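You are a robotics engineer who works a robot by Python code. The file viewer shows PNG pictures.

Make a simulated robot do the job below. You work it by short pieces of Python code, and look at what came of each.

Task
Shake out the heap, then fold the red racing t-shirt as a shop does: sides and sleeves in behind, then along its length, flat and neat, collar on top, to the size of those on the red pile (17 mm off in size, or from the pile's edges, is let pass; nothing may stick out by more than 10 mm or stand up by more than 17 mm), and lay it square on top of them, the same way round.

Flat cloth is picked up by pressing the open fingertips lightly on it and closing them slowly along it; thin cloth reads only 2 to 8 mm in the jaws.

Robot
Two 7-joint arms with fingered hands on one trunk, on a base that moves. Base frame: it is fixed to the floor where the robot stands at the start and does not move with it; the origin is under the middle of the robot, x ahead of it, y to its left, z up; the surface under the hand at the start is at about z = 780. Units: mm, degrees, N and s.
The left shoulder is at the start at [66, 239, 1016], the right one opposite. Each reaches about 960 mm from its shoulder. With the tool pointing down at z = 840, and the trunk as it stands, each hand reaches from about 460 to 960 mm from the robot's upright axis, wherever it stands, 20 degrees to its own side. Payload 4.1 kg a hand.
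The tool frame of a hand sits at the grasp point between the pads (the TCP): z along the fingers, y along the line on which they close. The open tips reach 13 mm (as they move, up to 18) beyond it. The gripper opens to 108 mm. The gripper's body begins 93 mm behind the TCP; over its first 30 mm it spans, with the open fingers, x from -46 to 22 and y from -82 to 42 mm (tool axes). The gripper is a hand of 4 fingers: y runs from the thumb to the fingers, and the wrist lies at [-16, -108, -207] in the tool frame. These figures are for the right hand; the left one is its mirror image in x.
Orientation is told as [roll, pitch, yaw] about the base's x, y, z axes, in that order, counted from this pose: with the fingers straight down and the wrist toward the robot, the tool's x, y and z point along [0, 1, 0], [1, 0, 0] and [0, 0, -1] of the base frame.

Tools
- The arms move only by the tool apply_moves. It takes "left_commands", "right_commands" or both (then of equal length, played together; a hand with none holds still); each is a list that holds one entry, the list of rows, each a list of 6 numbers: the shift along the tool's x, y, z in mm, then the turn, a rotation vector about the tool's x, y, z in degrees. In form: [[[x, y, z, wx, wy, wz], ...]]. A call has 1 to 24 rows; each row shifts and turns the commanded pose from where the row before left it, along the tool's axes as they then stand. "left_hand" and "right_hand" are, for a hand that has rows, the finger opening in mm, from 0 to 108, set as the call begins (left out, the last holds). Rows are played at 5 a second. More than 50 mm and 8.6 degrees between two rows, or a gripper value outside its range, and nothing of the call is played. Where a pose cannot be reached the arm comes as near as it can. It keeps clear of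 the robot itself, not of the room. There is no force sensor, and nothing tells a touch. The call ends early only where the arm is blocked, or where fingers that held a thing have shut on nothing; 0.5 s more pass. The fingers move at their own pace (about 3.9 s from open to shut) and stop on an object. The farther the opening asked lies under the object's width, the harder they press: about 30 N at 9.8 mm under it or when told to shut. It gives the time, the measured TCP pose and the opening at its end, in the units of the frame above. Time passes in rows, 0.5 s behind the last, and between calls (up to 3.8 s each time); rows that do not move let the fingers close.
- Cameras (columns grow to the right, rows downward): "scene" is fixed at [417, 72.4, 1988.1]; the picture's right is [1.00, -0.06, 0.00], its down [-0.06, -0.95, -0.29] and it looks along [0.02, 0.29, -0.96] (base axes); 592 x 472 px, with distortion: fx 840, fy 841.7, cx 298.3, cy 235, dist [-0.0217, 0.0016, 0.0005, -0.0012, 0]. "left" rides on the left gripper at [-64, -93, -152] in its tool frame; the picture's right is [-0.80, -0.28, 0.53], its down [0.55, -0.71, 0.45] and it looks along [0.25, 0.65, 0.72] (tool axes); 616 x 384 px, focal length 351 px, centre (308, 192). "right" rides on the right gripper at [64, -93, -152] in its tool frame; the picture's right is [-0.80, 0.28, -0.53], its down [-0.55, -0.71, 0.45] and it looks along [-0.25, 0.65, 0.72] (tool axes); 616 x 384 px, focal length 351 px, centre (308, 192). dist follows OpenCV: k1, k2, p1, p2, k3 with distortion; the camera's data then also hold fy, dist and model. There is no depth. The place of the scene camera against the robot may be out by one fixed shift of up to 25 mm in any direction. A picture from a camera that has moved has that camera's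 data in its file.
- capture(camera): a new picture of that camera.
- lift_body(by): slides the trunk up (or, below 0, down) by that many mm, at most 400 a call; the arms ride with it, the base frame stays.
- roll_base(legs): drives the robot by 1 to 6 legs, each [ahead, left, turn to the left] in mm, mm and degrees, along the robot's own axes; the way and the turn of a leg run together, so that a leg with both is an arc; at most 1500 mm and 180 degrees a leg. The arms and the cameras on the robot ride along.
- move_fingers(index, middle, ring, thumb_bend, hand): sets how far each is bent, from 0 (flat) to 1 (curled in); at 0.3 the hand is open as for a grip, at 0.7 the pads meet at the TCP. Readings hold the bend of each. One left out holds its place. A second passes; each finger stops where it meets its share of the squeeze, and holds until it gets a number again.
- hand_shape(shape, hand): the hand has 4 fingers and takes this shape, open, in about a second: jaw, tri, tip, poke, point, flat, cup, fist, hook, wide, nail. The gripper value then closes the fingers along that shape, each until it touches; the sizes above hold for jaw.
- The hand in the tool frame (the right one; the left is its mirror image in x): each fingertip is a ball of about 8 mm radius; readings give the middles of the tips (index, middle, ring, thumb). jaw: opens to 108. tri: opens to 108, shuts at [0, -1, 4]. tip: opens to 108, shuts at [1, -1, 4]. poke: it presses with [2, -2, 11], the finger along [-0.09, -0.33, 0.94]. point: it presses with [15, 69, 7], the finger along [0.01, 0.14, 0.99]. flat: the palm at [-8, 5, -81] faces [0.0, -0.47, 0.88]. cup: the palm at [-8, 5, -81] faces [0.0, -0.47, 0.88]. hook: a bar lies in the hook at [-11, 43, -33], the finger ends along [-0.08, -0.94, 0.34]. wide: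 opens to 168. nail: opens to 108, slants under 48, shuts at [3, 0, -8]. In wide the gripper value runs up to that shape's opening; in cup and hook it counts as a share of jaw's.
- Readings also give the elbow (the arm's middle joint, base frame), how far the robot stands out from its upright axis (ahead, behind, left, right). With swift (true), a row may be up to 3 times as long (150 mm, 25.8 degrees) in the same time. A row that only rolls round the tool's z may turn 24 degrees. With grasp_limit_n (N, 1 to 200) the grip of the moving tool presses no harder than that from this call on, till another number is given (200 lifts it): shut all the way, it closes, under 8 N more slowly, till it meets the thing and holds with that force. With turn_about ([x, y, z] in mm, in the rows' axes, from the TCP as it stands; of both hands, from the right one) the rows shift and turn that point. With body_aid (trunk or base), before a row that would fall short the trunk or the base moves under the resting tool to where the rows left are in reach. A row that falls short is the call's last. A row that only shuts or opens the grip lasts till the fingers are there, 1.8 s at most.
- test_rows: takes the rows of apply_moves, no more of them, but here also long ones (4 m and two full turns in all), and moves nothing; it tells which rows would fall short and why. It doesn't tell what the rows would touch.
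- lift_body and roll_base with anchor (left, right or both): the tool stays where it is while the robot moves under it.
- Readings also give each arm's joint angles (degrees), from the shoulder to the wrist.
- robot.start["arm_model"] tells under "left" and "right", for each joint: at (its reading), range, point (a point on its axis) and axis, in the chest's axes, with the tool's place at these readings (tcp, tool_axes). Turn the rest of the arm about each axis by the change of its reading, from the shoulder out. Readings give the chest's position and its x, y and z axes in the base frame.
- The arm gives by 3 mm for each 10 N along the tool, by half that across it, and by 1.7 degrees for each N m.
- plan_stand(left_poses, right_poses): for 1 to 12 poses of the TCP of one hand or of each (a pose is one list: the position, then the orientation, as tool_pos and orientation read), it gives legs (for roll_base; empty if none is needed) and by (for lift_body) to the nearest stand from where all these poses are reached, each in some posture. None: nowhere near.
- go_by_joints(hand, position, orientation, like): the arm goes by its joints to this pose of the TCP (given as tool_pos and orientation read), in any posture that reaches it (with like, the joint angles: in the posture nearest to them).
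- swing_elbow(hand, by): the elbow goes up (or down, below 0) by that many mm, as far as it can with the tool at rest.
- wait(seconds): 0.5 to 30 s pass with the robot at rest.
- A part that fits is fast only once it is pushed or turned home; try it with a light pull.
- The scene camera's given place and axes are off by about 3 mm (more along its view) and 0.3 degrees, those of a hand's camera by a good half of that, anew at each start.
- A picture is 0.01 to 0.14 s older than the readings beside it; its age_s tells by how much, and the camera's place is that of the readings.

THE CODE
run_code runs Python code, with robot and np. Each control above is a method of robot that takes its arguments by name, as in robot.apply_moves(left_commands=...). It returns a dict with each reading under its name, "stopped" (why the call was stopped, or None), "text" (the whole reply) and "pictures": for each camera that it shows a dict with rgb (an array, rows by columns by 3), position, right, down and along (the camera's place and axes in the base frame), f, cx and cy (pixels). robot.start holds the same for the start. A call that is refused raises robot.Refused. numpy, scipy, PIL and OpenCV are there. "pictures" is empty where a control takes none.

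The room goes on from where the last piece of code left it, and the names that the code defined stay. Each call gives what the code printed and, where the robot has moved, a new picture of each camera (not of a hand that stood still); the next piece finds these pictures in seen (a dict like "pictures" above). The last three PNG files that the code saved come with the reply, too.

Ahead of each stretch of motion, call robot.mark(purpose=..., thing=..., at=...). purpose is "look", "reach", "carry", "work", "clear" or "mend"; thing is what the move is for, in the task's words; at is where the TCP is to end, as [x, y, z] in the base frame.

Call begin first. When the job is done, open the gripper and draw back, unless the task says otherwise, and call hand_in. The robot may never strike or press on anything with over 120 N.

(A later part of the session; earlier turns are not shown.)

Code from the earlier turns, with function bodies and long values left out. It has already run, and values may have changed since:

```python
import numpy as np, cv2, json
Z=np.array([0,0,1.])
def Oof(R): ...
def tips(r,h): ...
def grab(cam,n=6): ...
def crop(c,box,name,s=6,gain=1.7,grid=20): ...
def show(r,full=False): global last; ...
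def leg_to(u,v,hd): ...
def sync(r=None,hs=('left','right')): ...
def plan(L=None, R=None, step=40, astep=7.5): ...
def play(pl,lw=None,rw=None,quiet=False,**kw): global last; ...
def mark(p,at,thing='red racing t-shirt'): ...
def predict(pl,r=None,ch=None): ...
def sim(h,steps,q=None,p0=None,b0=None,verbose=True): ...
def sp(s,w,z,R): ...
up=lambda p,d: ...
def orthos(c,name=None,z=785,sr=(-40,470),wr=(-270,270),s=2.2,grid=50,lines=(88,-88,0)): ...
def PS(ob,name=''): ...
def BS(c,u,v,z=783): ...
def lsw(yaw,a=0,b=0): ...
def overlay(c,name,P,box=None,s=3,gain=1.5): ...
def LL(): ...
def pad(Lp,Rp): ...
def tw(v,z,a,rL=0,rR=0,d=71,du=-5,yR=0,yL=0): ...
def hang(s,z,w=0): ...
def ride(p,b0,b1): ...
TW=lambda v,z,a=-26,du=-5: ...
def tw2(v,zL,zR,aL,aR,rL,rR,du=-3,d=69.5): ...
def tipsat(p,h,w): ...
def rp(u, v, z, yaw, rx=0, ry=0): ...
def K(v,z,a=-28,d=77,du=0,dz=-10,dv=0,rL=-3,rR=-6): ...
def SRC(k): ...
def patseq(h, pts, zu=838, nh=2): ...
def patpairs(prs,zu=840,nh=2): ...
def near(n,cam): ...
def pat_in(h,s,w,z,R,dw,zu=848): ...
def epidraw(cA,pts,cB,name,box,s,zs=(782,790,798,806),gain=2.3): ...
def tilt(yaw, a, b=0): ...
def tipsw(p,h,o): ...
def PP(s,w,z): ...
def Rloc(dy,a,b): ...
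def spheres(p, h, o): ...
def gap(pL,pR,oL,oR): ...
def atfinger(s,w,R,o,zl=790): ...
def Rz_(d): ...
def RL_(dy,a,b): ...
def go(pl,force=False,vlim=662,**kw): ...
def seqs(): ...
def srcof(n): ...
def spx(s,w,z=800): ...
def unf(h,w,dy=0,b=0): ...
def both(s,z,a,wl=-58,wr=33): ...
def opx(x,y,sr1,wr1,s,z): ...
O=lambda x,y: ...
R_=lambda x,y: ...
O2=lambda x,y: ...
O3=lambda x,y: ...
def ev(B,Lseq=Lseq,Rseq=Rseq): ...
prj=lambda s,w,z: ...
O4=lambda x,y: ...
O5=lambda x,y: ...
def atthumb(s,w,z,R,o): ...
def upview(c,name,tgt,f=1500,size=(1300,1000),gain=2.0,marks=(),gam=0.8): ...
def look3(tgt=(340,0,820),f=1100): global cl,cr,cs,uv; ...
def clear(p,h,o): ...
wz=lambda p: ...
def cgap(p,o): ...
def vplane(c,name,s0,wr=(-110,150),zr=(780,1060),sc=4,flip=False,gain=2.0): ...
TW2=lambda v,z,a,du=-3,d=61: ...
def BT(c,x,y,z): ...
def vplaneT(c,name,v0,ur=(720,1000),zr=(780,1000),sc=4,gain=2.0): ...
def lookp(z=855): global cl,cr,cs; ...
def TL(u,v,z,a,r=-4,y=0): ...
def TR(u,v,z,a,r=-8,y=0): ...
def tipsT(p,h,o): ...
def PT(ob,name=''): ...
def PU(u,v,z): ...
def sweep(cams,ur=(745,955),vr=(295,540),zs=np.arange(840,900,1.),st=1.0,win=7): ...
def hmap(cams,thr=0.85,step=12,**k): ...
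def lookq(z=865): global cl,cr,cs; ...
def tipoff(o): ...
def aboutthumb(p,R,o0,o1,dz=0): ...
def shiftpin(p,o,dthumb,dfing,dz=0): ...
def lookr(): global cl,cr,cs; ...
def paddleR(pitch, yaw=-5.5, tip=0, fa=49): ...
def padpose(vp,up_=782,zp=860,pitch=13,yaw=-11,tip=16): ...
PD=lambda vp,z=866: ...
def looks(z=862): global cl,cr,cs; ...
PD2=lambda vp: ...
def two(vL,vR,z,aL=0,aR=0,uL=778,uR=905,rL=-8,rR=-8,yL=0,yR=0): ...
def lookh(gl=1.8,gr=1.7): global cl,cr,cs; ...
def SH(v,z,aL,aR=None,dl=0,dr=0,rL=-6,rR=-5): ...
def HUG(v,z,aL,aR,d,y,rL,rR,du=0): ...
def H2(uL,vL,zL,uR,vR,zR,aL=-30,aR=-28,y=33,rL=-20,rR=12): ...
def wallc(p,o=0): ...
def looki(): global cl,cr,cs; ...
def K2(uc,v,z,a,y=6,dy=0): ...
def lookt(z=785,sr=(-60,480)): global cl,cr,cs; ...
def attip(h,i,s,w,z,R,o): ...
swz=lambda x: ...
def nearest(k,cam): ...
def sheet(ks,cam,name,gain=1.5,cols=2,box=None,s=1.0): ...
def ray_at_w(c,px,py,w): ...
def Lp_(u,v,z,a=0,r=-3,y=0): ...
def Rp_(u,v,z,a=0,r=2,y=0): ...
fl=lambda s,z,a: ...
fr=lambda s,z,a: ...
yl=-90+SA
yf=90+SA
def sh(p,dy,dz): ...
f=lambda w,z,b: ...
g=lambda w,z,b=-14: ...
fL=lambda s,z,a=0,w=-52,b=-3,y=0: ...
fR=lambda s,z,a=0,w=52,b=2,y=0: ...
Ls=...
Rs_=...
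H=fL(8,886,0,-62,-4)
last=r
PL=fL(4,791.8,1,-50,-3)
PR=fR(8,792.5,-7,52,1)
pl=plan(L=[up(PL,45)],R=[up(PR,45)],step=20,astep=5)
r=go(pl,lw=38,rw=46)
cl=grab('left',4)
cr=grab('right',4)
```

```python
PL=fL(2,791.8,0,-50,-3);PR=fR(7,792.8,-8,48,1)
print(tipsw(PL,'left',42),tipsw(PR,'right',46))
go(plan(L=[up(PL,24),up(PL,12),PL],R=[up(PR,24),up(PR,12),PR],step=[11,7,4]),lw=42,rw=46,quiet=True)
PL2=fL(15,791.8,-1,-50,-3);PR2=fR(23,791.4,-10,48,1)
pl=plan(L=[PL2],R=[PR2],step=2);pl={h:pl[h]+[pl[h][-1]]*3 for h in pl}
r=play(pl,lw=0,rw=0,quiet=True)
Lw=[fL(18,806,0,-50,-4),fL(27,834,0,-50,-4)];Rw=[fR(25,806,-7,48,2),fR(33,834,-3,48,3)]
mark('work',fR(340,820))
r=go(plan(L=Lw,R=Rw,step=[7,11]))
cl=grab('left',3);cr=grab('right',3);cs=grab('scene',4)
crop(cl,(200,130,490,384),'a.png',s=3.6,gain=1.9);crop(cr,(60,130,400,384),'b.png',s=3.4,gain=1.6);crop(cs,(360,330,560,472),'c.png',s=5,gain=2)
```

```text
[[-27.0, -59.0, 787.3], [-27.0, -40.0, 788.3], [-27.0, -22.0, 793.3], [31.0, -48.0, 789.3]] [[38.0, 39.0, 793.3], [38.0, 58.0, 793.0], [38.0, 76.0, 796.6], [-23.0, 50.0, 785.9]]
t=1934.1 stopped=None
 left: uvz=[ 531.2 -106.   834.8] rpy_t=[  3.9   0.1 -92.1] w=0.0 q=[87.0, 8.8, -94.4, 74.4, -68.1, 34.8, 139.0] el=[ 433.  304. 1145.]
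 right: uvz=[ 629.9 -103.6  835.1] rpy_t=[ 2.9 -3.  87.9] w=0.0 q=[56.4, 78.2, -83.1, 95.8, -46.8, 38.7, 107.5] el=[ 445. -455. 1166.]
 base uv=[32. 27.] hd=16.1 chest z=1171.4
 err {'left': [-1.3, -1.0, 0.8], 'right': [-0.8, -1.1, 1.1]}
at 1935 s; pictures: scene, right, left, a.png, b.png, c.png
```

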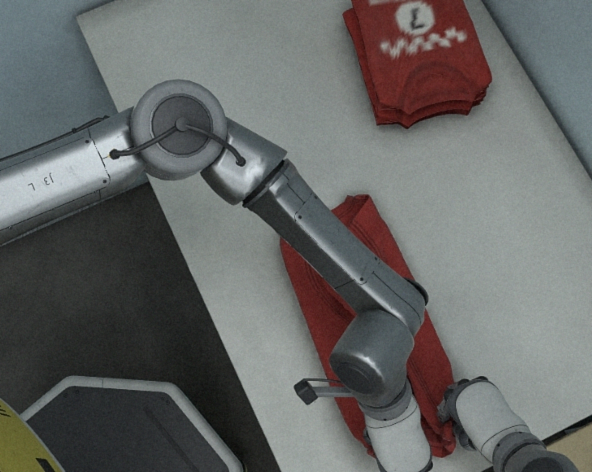

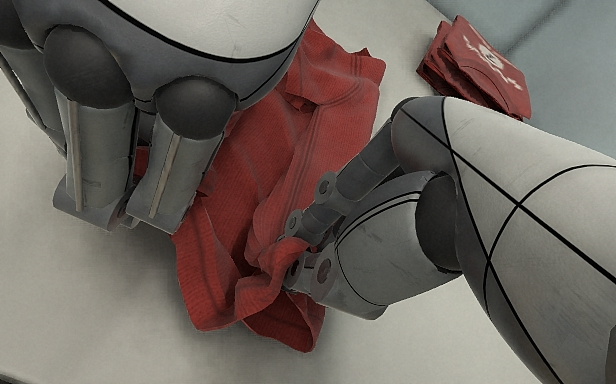

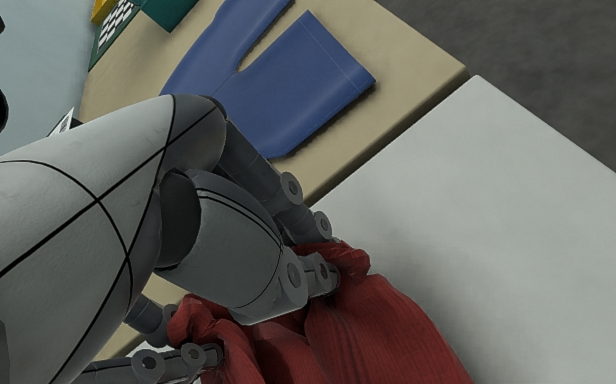

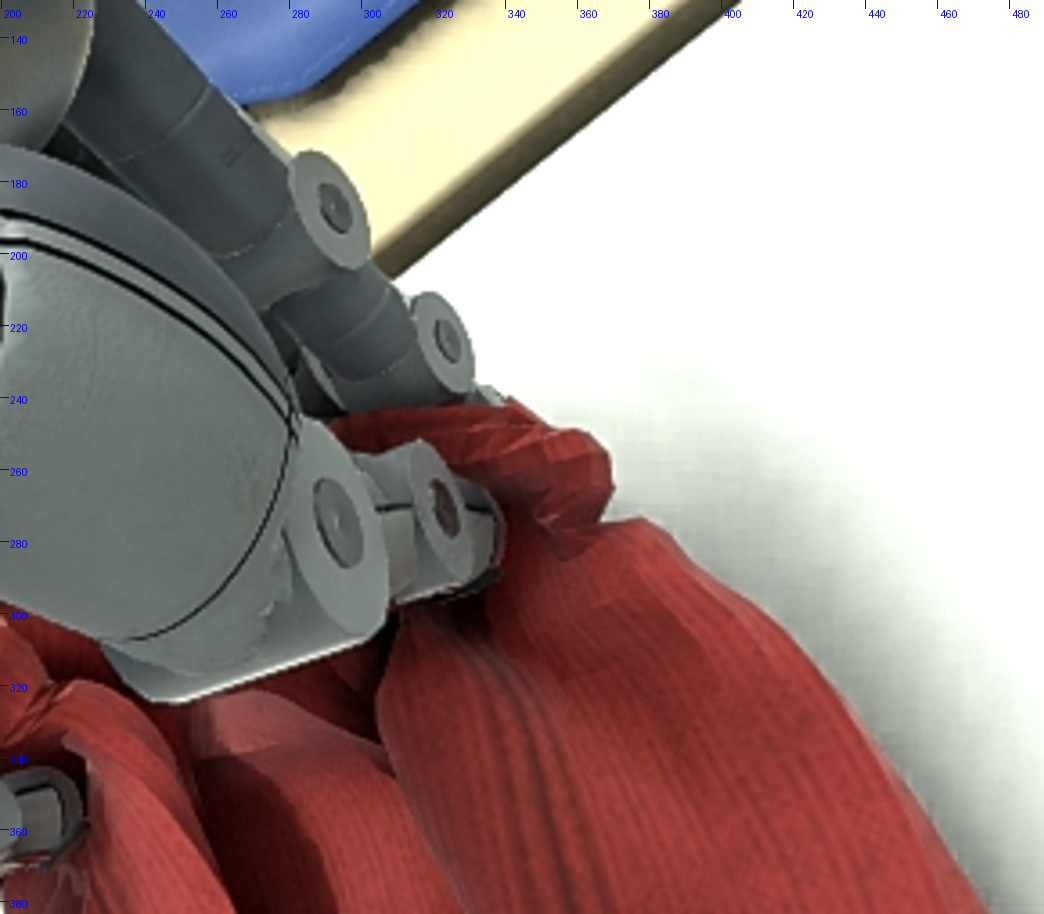

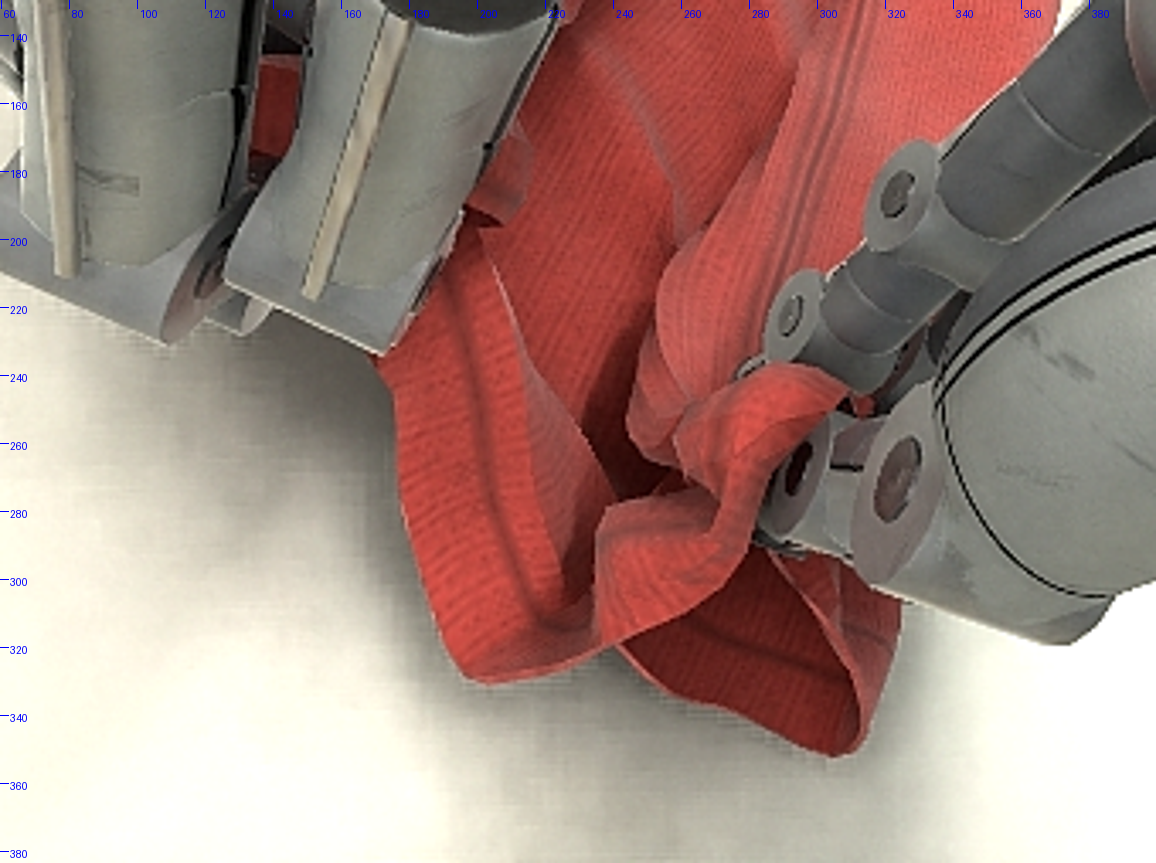

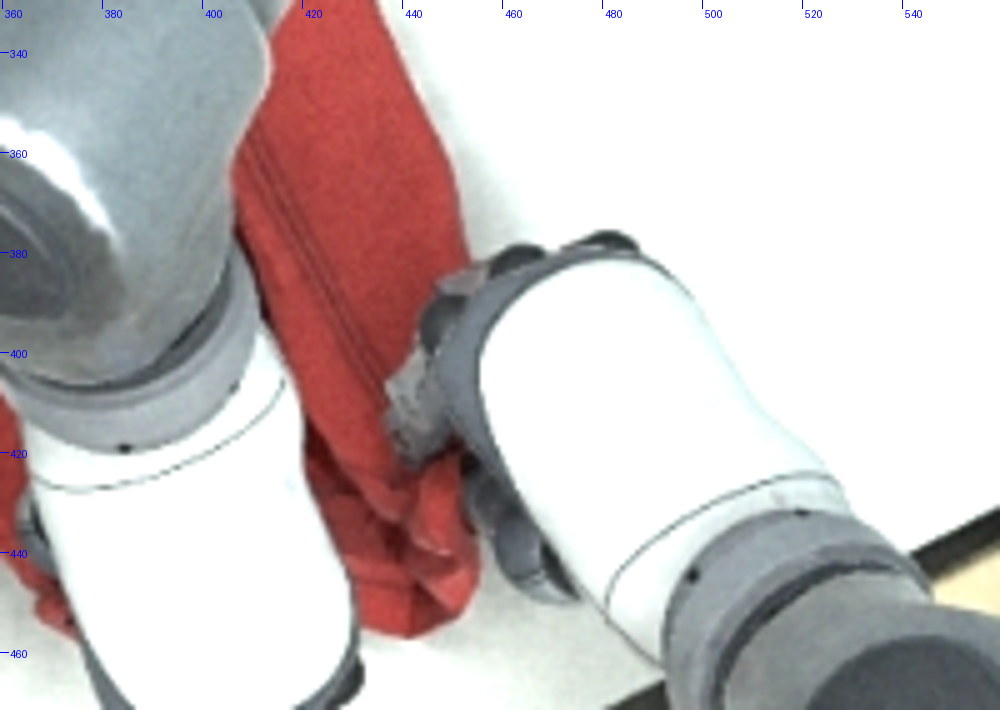

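```python
for z in (783,795,810): print(z,[BS(cr,*p,z).tolist() for p in [(305,352),(270,340),(250,330),(242,320),(200,330),(175,240),(324,310)]])
PS([(cr,200,330),(cs,440,457)],'back sag')
lookt()
```

```text
783 [[12.0, 86.0], [9.0, 62.0], [9.0, 48.0], [12.0, 41.0], [-4.0, 22.0], [36.0, -16.0], [43.0, 92.0]]
795 [[7.0, 81.0], [4.0, 58.0], [4.0, 45.0], [7.0, 38.0], [-7.0, 20.0], [30.0, -16.0], [37.0, 86.0]]
810 [[1.0, 73.0], [-2.0, 52.0], [-2.0, 40.0], [1.0, 35.0], [-12.0, 17.0], [22.0, -15.0], [28.0, 78.0]]
back sag [-6.6 17.6] [ 598.9 -140.9  791.6] [[-4.7, -1.9], [1.8, -0.8]]
{10: (10, 46), 40: (-74, 36), 70: (-83, 59), 100: (-85, 85), 130: (29, 86), 160: (-84, 87), 190: (-82, -61), 220: (-80, -14), 250: (-78, 91), 280: (-76, 91), 310: (-75, 91), 340: (-73, 88), 370: (-66, 87)}
at 1935 s; pictures: o.png
```

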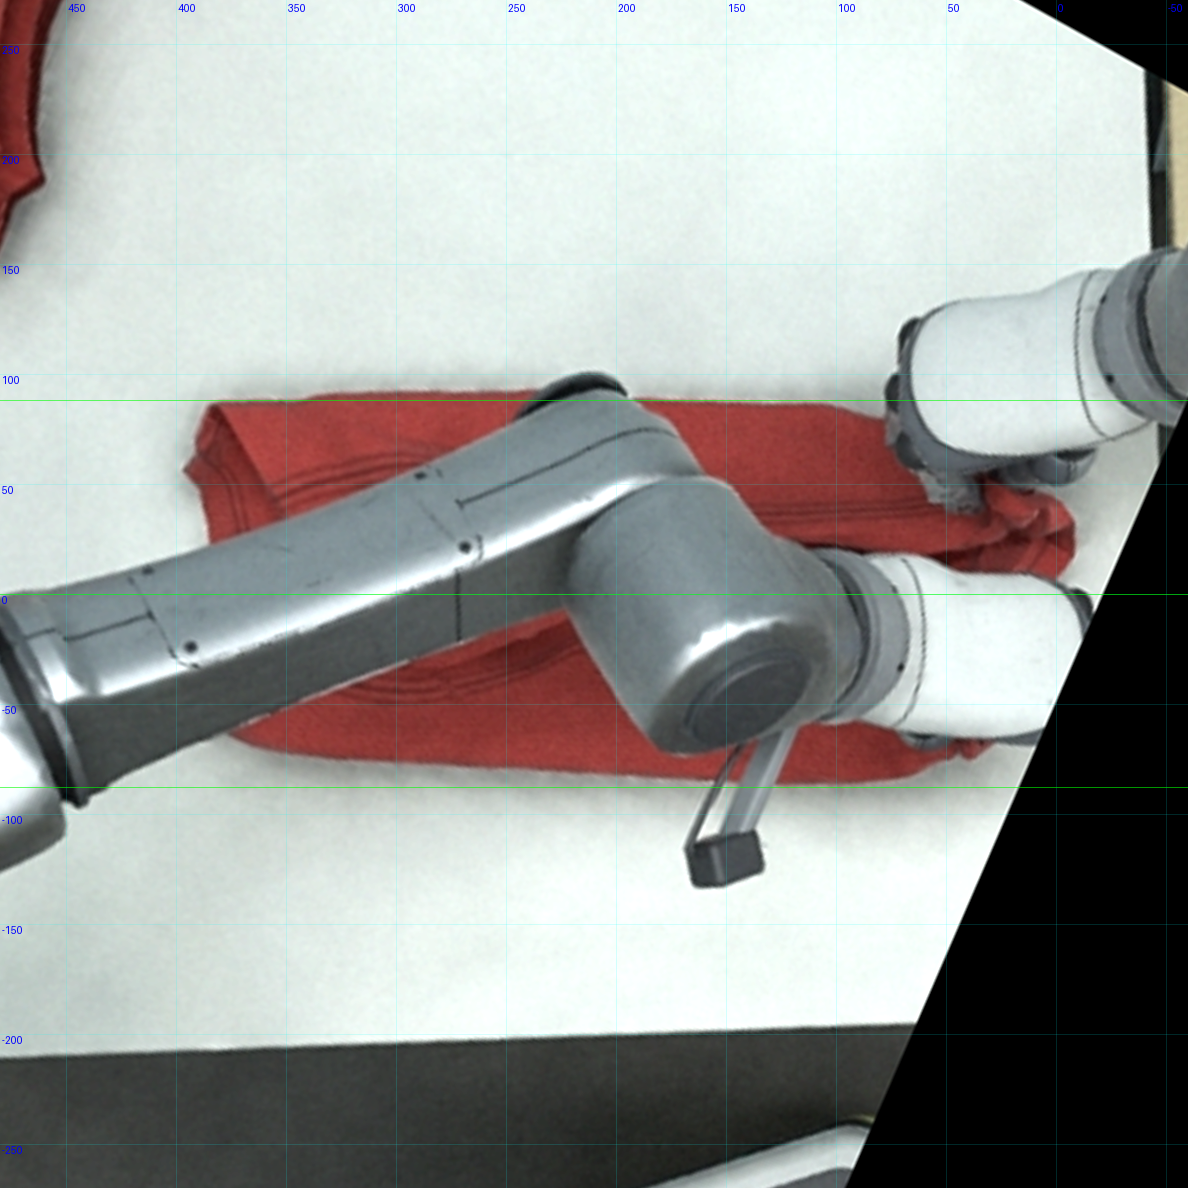

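```python
mark('mend',fR(30,792,-9,44))
go(plan(L=[fL(19,812,0,-50,-4),fL(14,799,0,-50,-4)],R=[fR(24,814,-4,47,2),fR(16,803,-5,45,2)],step=[11,7]),quiet=True)
Rw=[fR(16-12*f,803+3*f,-5-3*f,45,1) for f in np.linspace(0,1,7)[1:]]+[fR(4,812,-8,45,1),fR(8,822,-9,44,1),fR(13,826,-9,44,1),fR(13,826,-9,44,1)]
r=go({'right':Rw},rw=54,quiet=True)
cr=grab('right',4);cl=grab('left',3)
G=fR(13,794.5,-9,44,1);t=tipsw(G,'right',54);print(t)
overlay(cr,'b.png',np.array([PP(*x) for x in t]),box=(110,150,400,384),s=4,gain=1.6)
```

```text
[[48.0, 35.0, 796.1], [48.0, 54.0, 795.9], [48.0, 72.0, 799.5], [-21.0, 47.0, 786.5]]
at 1939 s; pictures: scene, right, left, b.png
```

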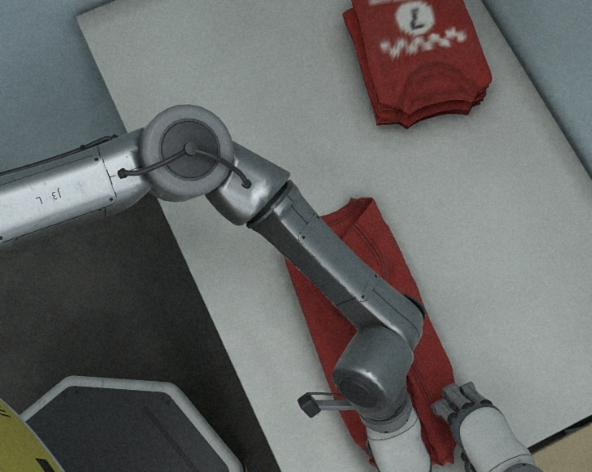

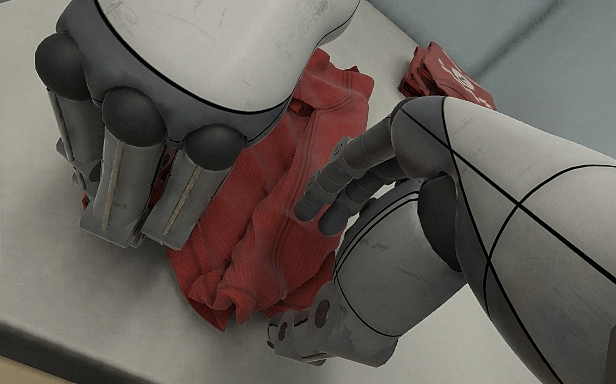

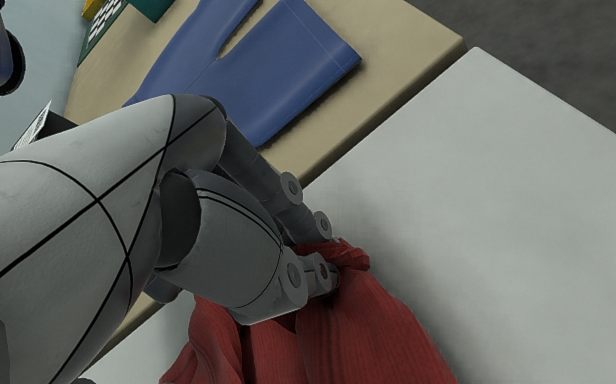

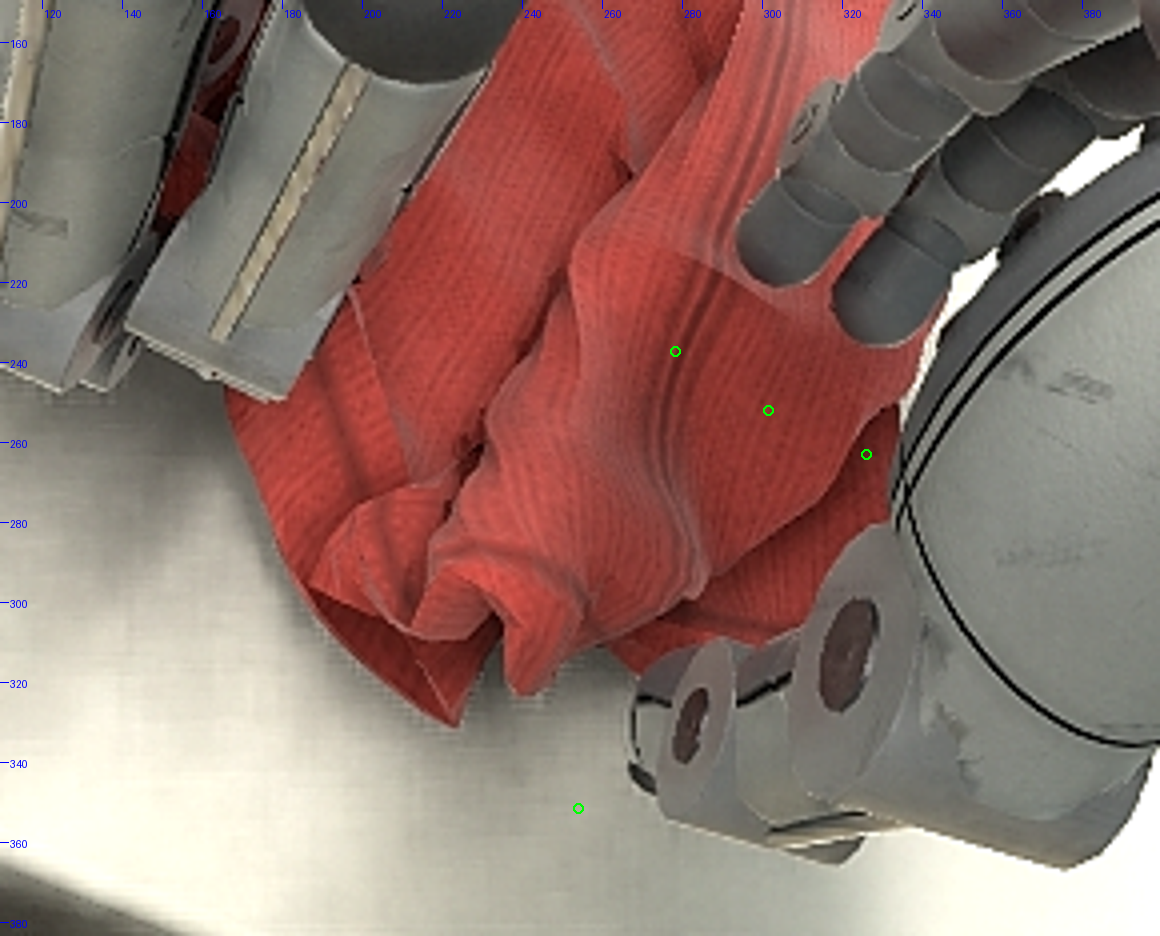

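```python
import inspect
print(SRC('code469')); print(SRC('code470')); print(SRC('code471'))
lookt()
show(last) if False else None
```

```text
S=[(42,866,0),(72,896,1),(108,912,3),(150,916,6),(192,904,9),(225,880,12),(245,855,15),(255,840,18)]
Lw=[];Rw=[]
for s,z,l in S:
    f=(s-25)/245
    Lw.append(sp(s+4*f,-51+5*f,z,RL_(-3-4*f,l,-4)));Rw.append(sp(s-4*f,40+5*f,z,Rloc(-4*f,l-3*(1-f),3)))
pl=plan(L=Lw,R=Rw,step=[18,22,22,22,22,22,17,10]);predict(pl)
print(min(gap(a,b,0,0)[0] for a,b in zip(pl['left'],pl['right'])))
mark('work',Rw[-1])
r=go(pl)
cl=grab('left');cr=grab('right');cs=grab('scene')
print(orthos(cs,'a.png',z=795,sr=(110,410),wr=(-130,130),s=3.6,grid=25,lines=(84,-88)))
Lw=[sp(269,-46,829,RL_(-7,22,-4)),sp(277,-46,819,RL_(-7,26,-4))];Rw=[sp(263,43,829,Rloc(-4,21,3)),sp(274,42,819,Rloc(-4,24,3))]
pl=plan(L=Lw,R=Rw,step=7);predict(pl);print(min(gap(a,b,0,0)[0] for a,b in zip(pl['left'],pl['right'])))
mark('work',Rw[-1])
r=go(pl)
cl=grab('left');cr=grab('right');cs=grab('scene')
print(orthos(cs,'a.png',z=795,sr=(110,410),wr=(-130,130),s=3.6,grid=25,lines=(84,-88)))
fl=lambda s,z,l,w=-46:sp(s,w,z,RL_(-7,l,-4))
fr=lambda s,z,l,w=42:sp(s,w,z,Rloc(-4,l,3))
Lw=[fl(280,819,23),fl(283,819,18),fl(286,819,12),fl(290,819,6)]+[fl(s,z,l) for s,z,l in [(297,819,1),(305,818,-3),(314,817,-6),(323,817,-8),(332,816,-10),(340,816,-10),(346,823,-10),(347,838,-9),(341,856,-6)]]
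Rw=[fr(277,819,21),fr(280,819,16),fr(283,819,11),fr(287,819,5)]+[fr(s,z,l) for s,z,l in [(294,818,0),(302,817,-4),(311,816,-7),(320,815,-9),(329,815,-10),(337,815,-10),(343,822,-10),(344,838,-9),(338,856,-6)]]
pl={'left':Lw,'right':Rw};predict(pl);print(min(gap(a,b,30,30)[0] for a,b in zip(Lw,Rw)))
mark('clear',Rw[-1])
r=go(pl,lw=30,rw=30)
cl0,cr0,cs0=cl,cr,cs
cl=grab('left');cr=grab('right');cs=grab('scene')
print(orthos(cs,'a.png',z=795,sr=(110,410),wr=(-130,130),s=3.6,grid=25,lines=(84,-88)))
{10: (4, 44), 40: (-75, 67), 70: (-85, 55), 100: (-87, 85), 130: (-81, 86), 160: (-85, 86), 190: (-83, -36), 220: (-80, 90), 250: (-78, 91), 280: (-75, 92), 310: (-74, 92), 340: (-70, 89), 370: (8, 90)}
at 1939 s; pictures: o.png
```

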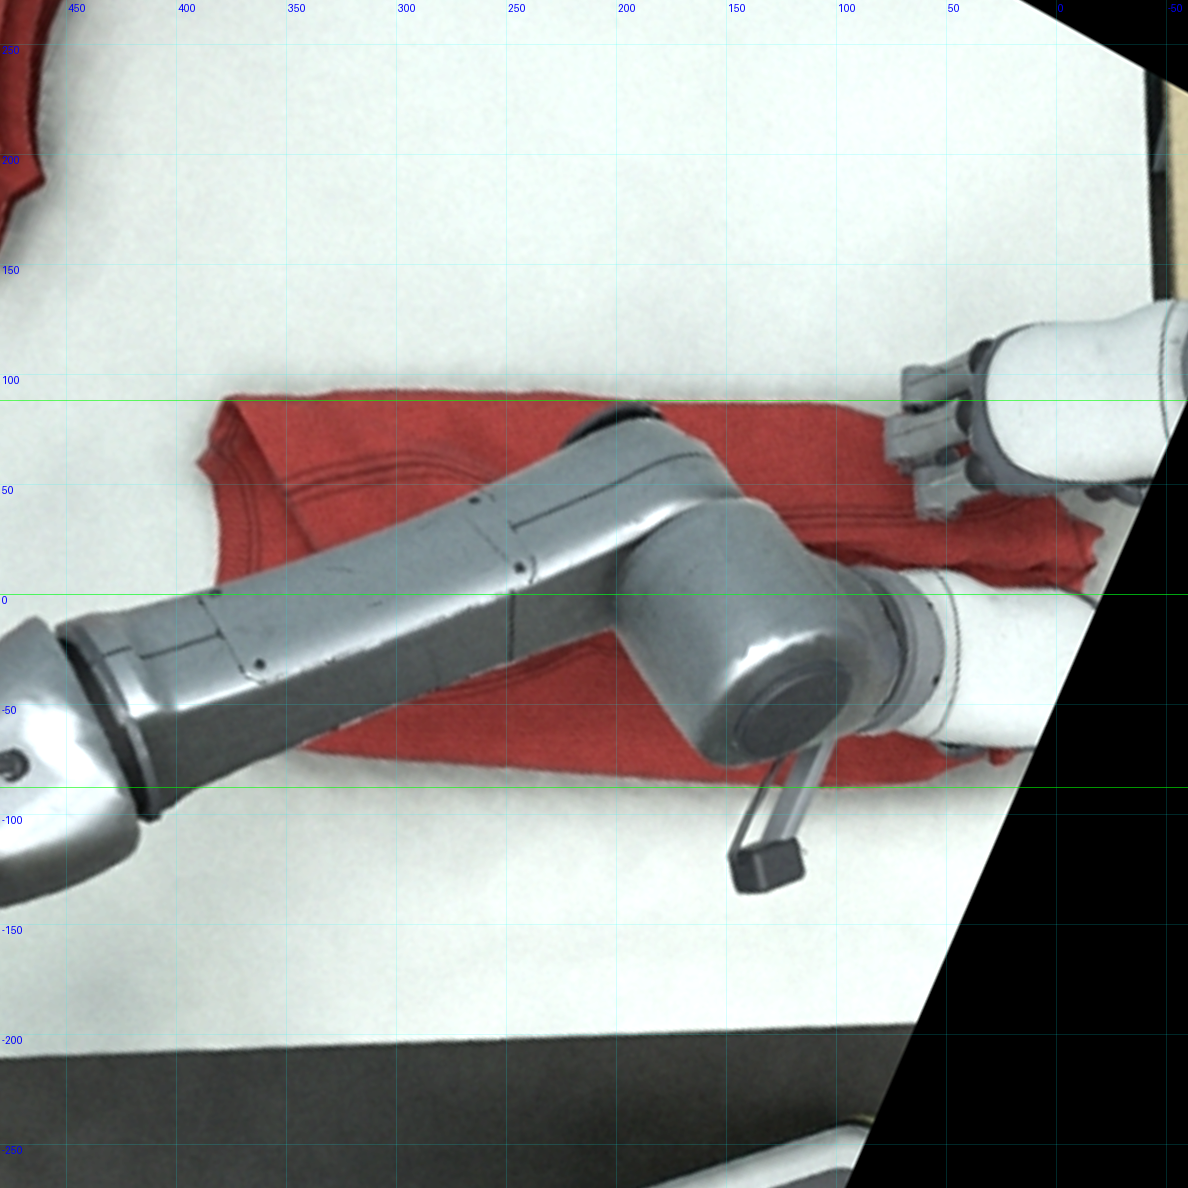

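```python
from PIL import Image
Image.fromarray(cr['rgb']).resize((1232,768),Image.LANCZOS).save('r.png')
Image.fromarray(cl['rgb']).resize((1232,768),Image.LANCZOS).save('l.png')
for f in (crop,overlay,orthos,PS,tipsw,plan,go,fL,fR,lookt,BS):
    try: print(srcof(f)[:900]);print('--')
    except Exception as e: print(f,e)
```

```text
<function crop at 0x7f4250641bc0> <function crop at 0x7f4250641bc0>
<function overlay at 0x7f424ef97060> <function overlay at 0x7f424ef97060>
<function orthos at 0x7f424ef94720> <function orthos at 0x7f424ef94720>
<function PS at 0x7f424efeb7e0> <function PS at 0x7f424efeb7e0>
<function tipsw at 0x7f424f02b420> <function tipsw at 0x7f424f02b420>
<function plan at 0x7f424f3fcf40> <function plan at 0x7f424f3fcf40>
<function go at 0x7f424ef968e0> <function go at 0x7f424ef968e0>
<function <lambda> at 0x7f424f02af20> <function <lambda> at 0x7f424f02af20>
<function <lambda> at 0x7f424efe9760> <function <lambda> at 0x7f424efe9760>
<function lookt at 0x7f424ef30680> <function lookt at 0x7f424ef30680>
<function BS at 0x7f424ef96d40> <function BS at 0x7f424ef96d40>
at 1939 s; pictures: r.png, l.png
```

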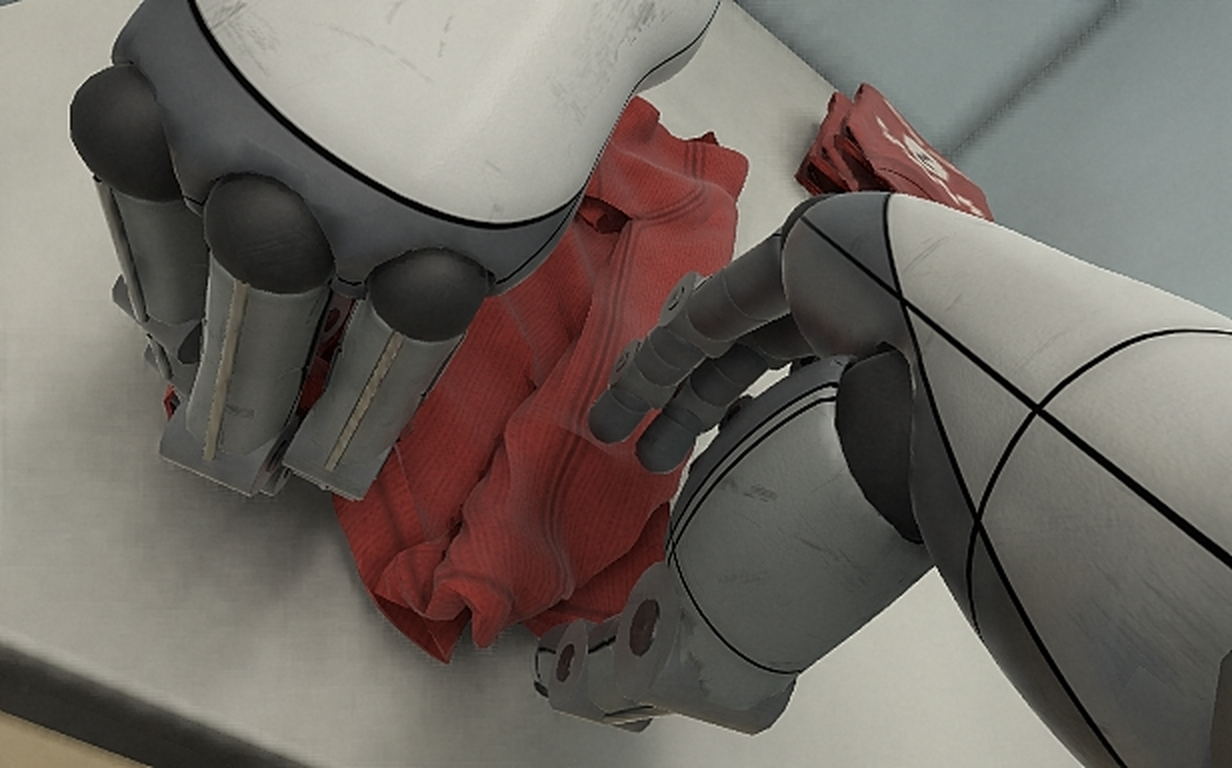

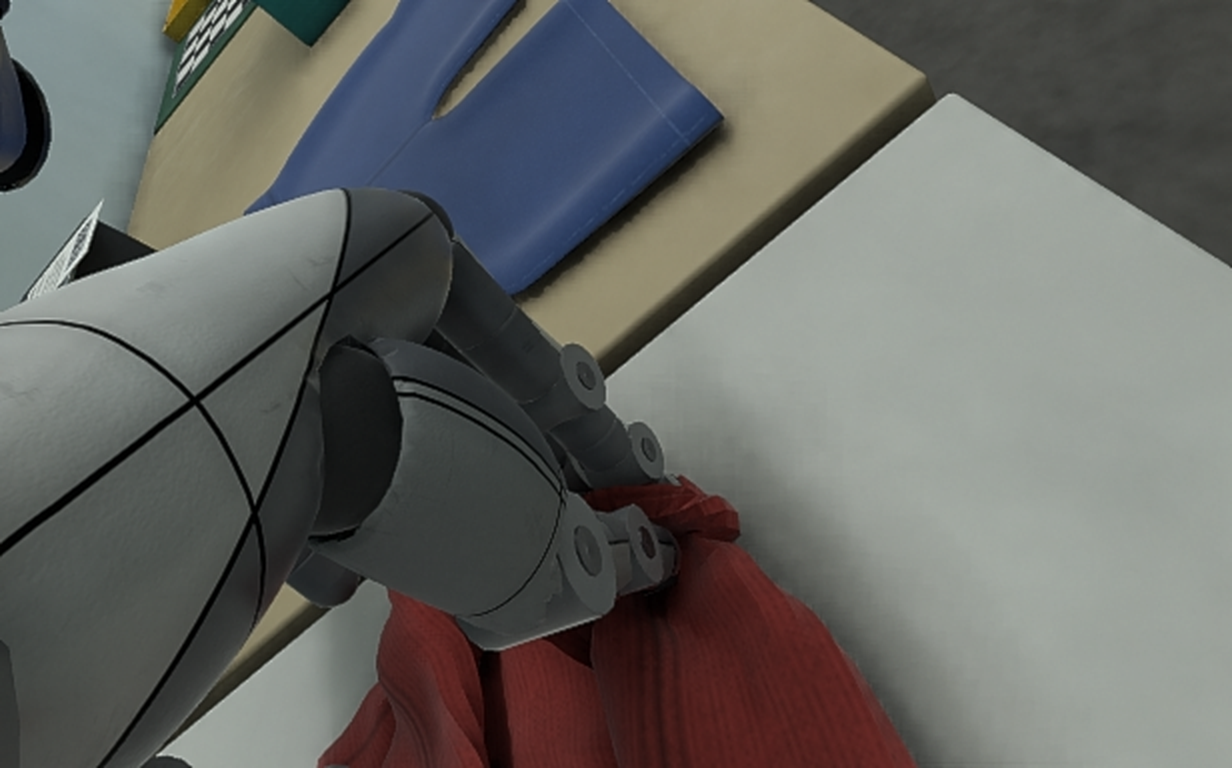

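```python
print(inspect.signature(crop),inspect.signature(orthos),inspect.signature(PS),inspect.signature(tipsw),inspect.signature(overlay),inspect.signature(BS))
crop(cr,(150,220,380,350),'r.png',6,1.8)
for px,py in [(223,331),(241,323),(270,317),(262,311),(285,297),(300,285),(340,240),(332,253),(186,296),(167,250),(207,310),(232,305)]:
    print((px,py),[np.round(BS(cr,px,py,z),0)[:2] for z in (783,790,797)])
print(tipsw(fR(13,826,-9,44,1),'right',54))
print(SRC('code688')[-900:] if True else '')
```

```text
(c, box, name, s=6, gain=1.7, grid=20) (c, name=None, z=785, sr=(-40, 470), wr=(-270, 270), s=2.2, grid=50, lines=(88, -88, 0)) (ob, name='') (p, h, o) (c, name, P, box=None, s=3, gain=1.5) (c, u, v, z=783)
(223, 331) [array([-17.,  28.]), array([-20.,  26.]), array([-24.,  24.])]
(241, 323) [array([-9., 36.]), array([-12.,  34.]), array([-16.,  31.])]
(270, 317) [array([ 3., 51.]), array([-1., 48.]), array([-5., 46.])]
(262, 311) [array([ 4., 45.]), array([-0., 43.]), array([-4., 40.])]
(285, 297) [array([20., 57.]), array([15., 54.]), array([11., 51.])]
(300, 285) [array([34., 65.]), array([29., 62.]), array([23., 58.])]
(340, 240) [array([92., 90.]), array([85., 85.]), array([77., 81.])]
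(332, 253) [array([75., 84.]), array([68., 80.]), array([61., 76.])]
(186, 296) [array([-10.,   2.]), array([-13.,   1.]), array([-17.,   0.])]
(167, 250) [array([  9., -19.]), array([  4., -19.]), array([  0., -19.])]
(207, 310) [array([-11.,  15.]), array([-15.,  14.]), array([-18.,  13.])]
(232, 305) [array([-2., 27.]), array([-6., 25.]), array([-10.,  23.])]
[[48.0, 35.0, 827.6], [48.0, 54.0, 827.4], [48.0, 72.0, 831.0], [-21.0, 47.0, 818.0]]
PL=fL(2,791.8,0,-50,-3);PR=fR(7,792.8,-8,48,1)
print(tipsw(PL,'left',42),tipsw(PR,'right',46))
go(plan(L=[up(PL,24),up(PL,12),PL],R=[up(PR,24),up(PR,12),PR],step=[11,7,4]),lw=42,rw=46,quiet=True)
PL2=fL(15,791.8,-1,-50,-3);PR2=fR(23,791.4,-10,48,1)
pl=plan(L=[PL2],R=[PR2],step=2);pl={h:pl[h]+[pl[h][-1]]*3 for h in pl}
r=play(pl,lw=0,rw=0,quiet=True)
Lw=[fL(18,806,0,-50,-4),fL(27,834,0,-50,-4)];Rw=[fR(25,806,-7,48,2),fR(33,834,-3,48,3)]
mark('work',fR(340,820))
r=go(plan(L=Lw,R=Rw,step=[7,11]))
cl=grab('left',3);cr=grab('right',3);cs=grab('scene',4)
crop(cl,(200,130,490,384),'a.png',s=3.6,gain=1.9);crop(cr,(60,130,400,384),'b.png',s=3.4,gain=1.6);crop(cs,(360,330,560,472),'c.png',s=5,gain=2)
at 1939 s; pictures: r.png
```

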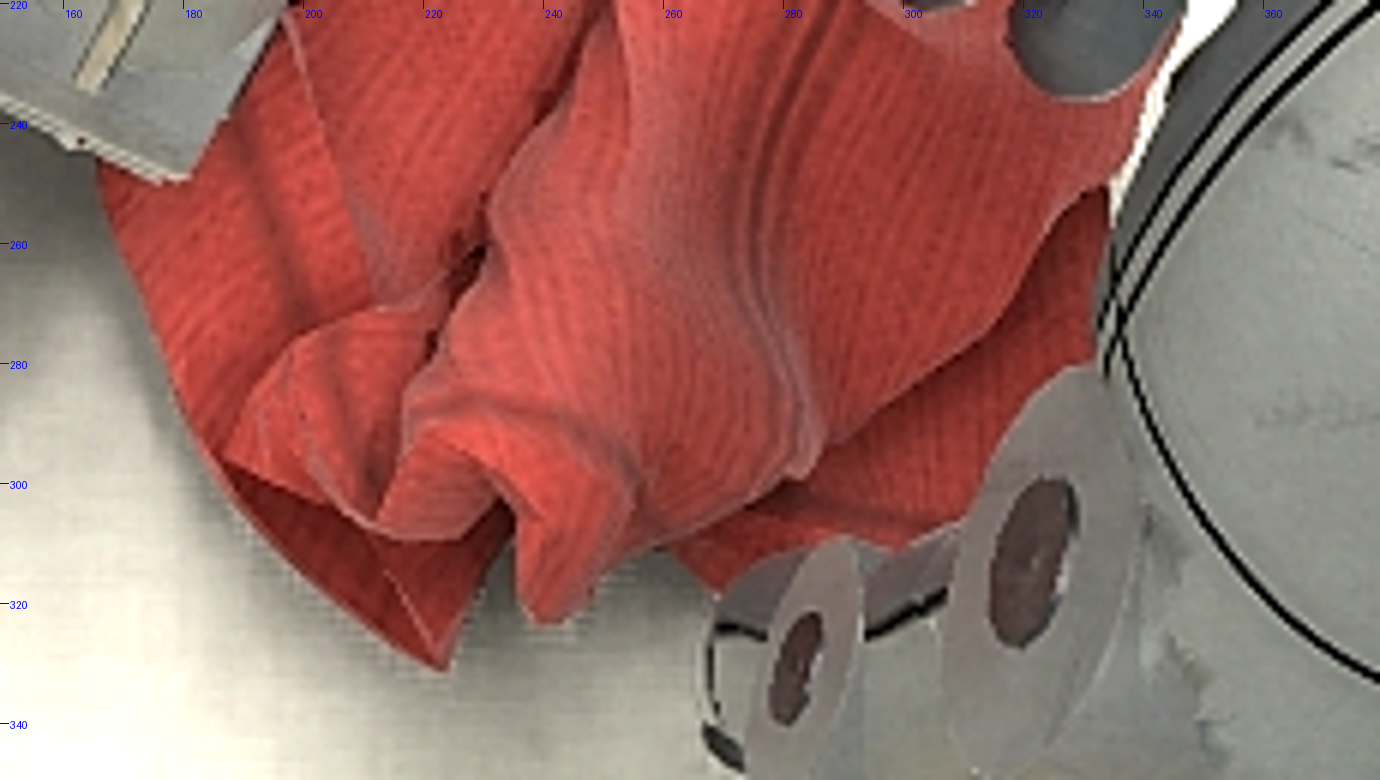

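```python
PR=fR(11,794.0,-9,37,2);PR2=fR(29,791.4,-10,37,2)
PLh=fL(14,799,0,-50,-4)
print(tipsw(PR,'right',54),gap(PLh,PR,0,54),gap(PLh,PR2,0,0))
g=min(gap(PLh,PR,0,54)[0],gap(PLh,PR2,0,0)[0])
print(g)
```

```text
[[46.0, 28.0, 795.8], [46.0, 47.0, 795.2], [46.0, 65.0, 798.5], [-23.0, 40.0, 786.0]] (25, 28, 27) (24, 28, 27)
24
at 1939 s; pictures: none, as the robot has not moved
```

```python
PR=fR(11,794.5,-9,37,2);PR2=fR(28,791.6,-10,37,2)
mark('reach',PR)
go(plan(R=[up(PR,14),PR],step=[10,4]),rw=54,quiet=True)
pl=plan(R=[PR2],step=1.8);pl={h:pl[h]+[pl[h][-1]]*3 for h in pl}
r=play(pl,rw=0,quiet=True)
Lw=[fL(17,810,0,-50,-4),fL(27,834,0,-50,-4)];Rw=[fR(30,806,-7,38,2),fR(36,834,-3,40,3)]
mark('work',fR(340,820))
r=go(plan(L=Lw,R=Rw,step=[7,11]))
cl=grab('left',3);cr=grab('right',3);cs=grab('scene',4)
crop(cl,(200,130,490,384),'a.png',s=3.6,gain=1.9);crop(cr,(60,130,400,384),'b.png',s=3.4,gain=1.6);crop(cs,(360,330,560,472),'c.png',s=5,gain=2)
```

```text
t=1946.2 stopped=None
 left: uvz=[ 531.6 -105.7  835.5] rpy_t=[  4.2  -0.1 -92.1] w=0.0 q=[87.2, 9.0, -94.6, 74.7, -68.1, 34.3, 139.0] el=[ 433.  305. 1146.]
 right: uvz=[621.2 -99.8 834.3] rpy_t=[ 2.9 -2.9 88. ] w=0.0 q=[56.7, 78.5, -83.9, 97.4, -47.7, 37.5, 108.7] el=[ 444. -455. 1168.]
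 base uv=[32. 27.] hd=16.1 chest z=1171.4
 err {'left': [-0.9, -0.7, 1.5], 'right': [-1.6, -0.6, 0.3]}
at 1952 s; pictures: scene, right, left, a.png, b.png, c.png
```

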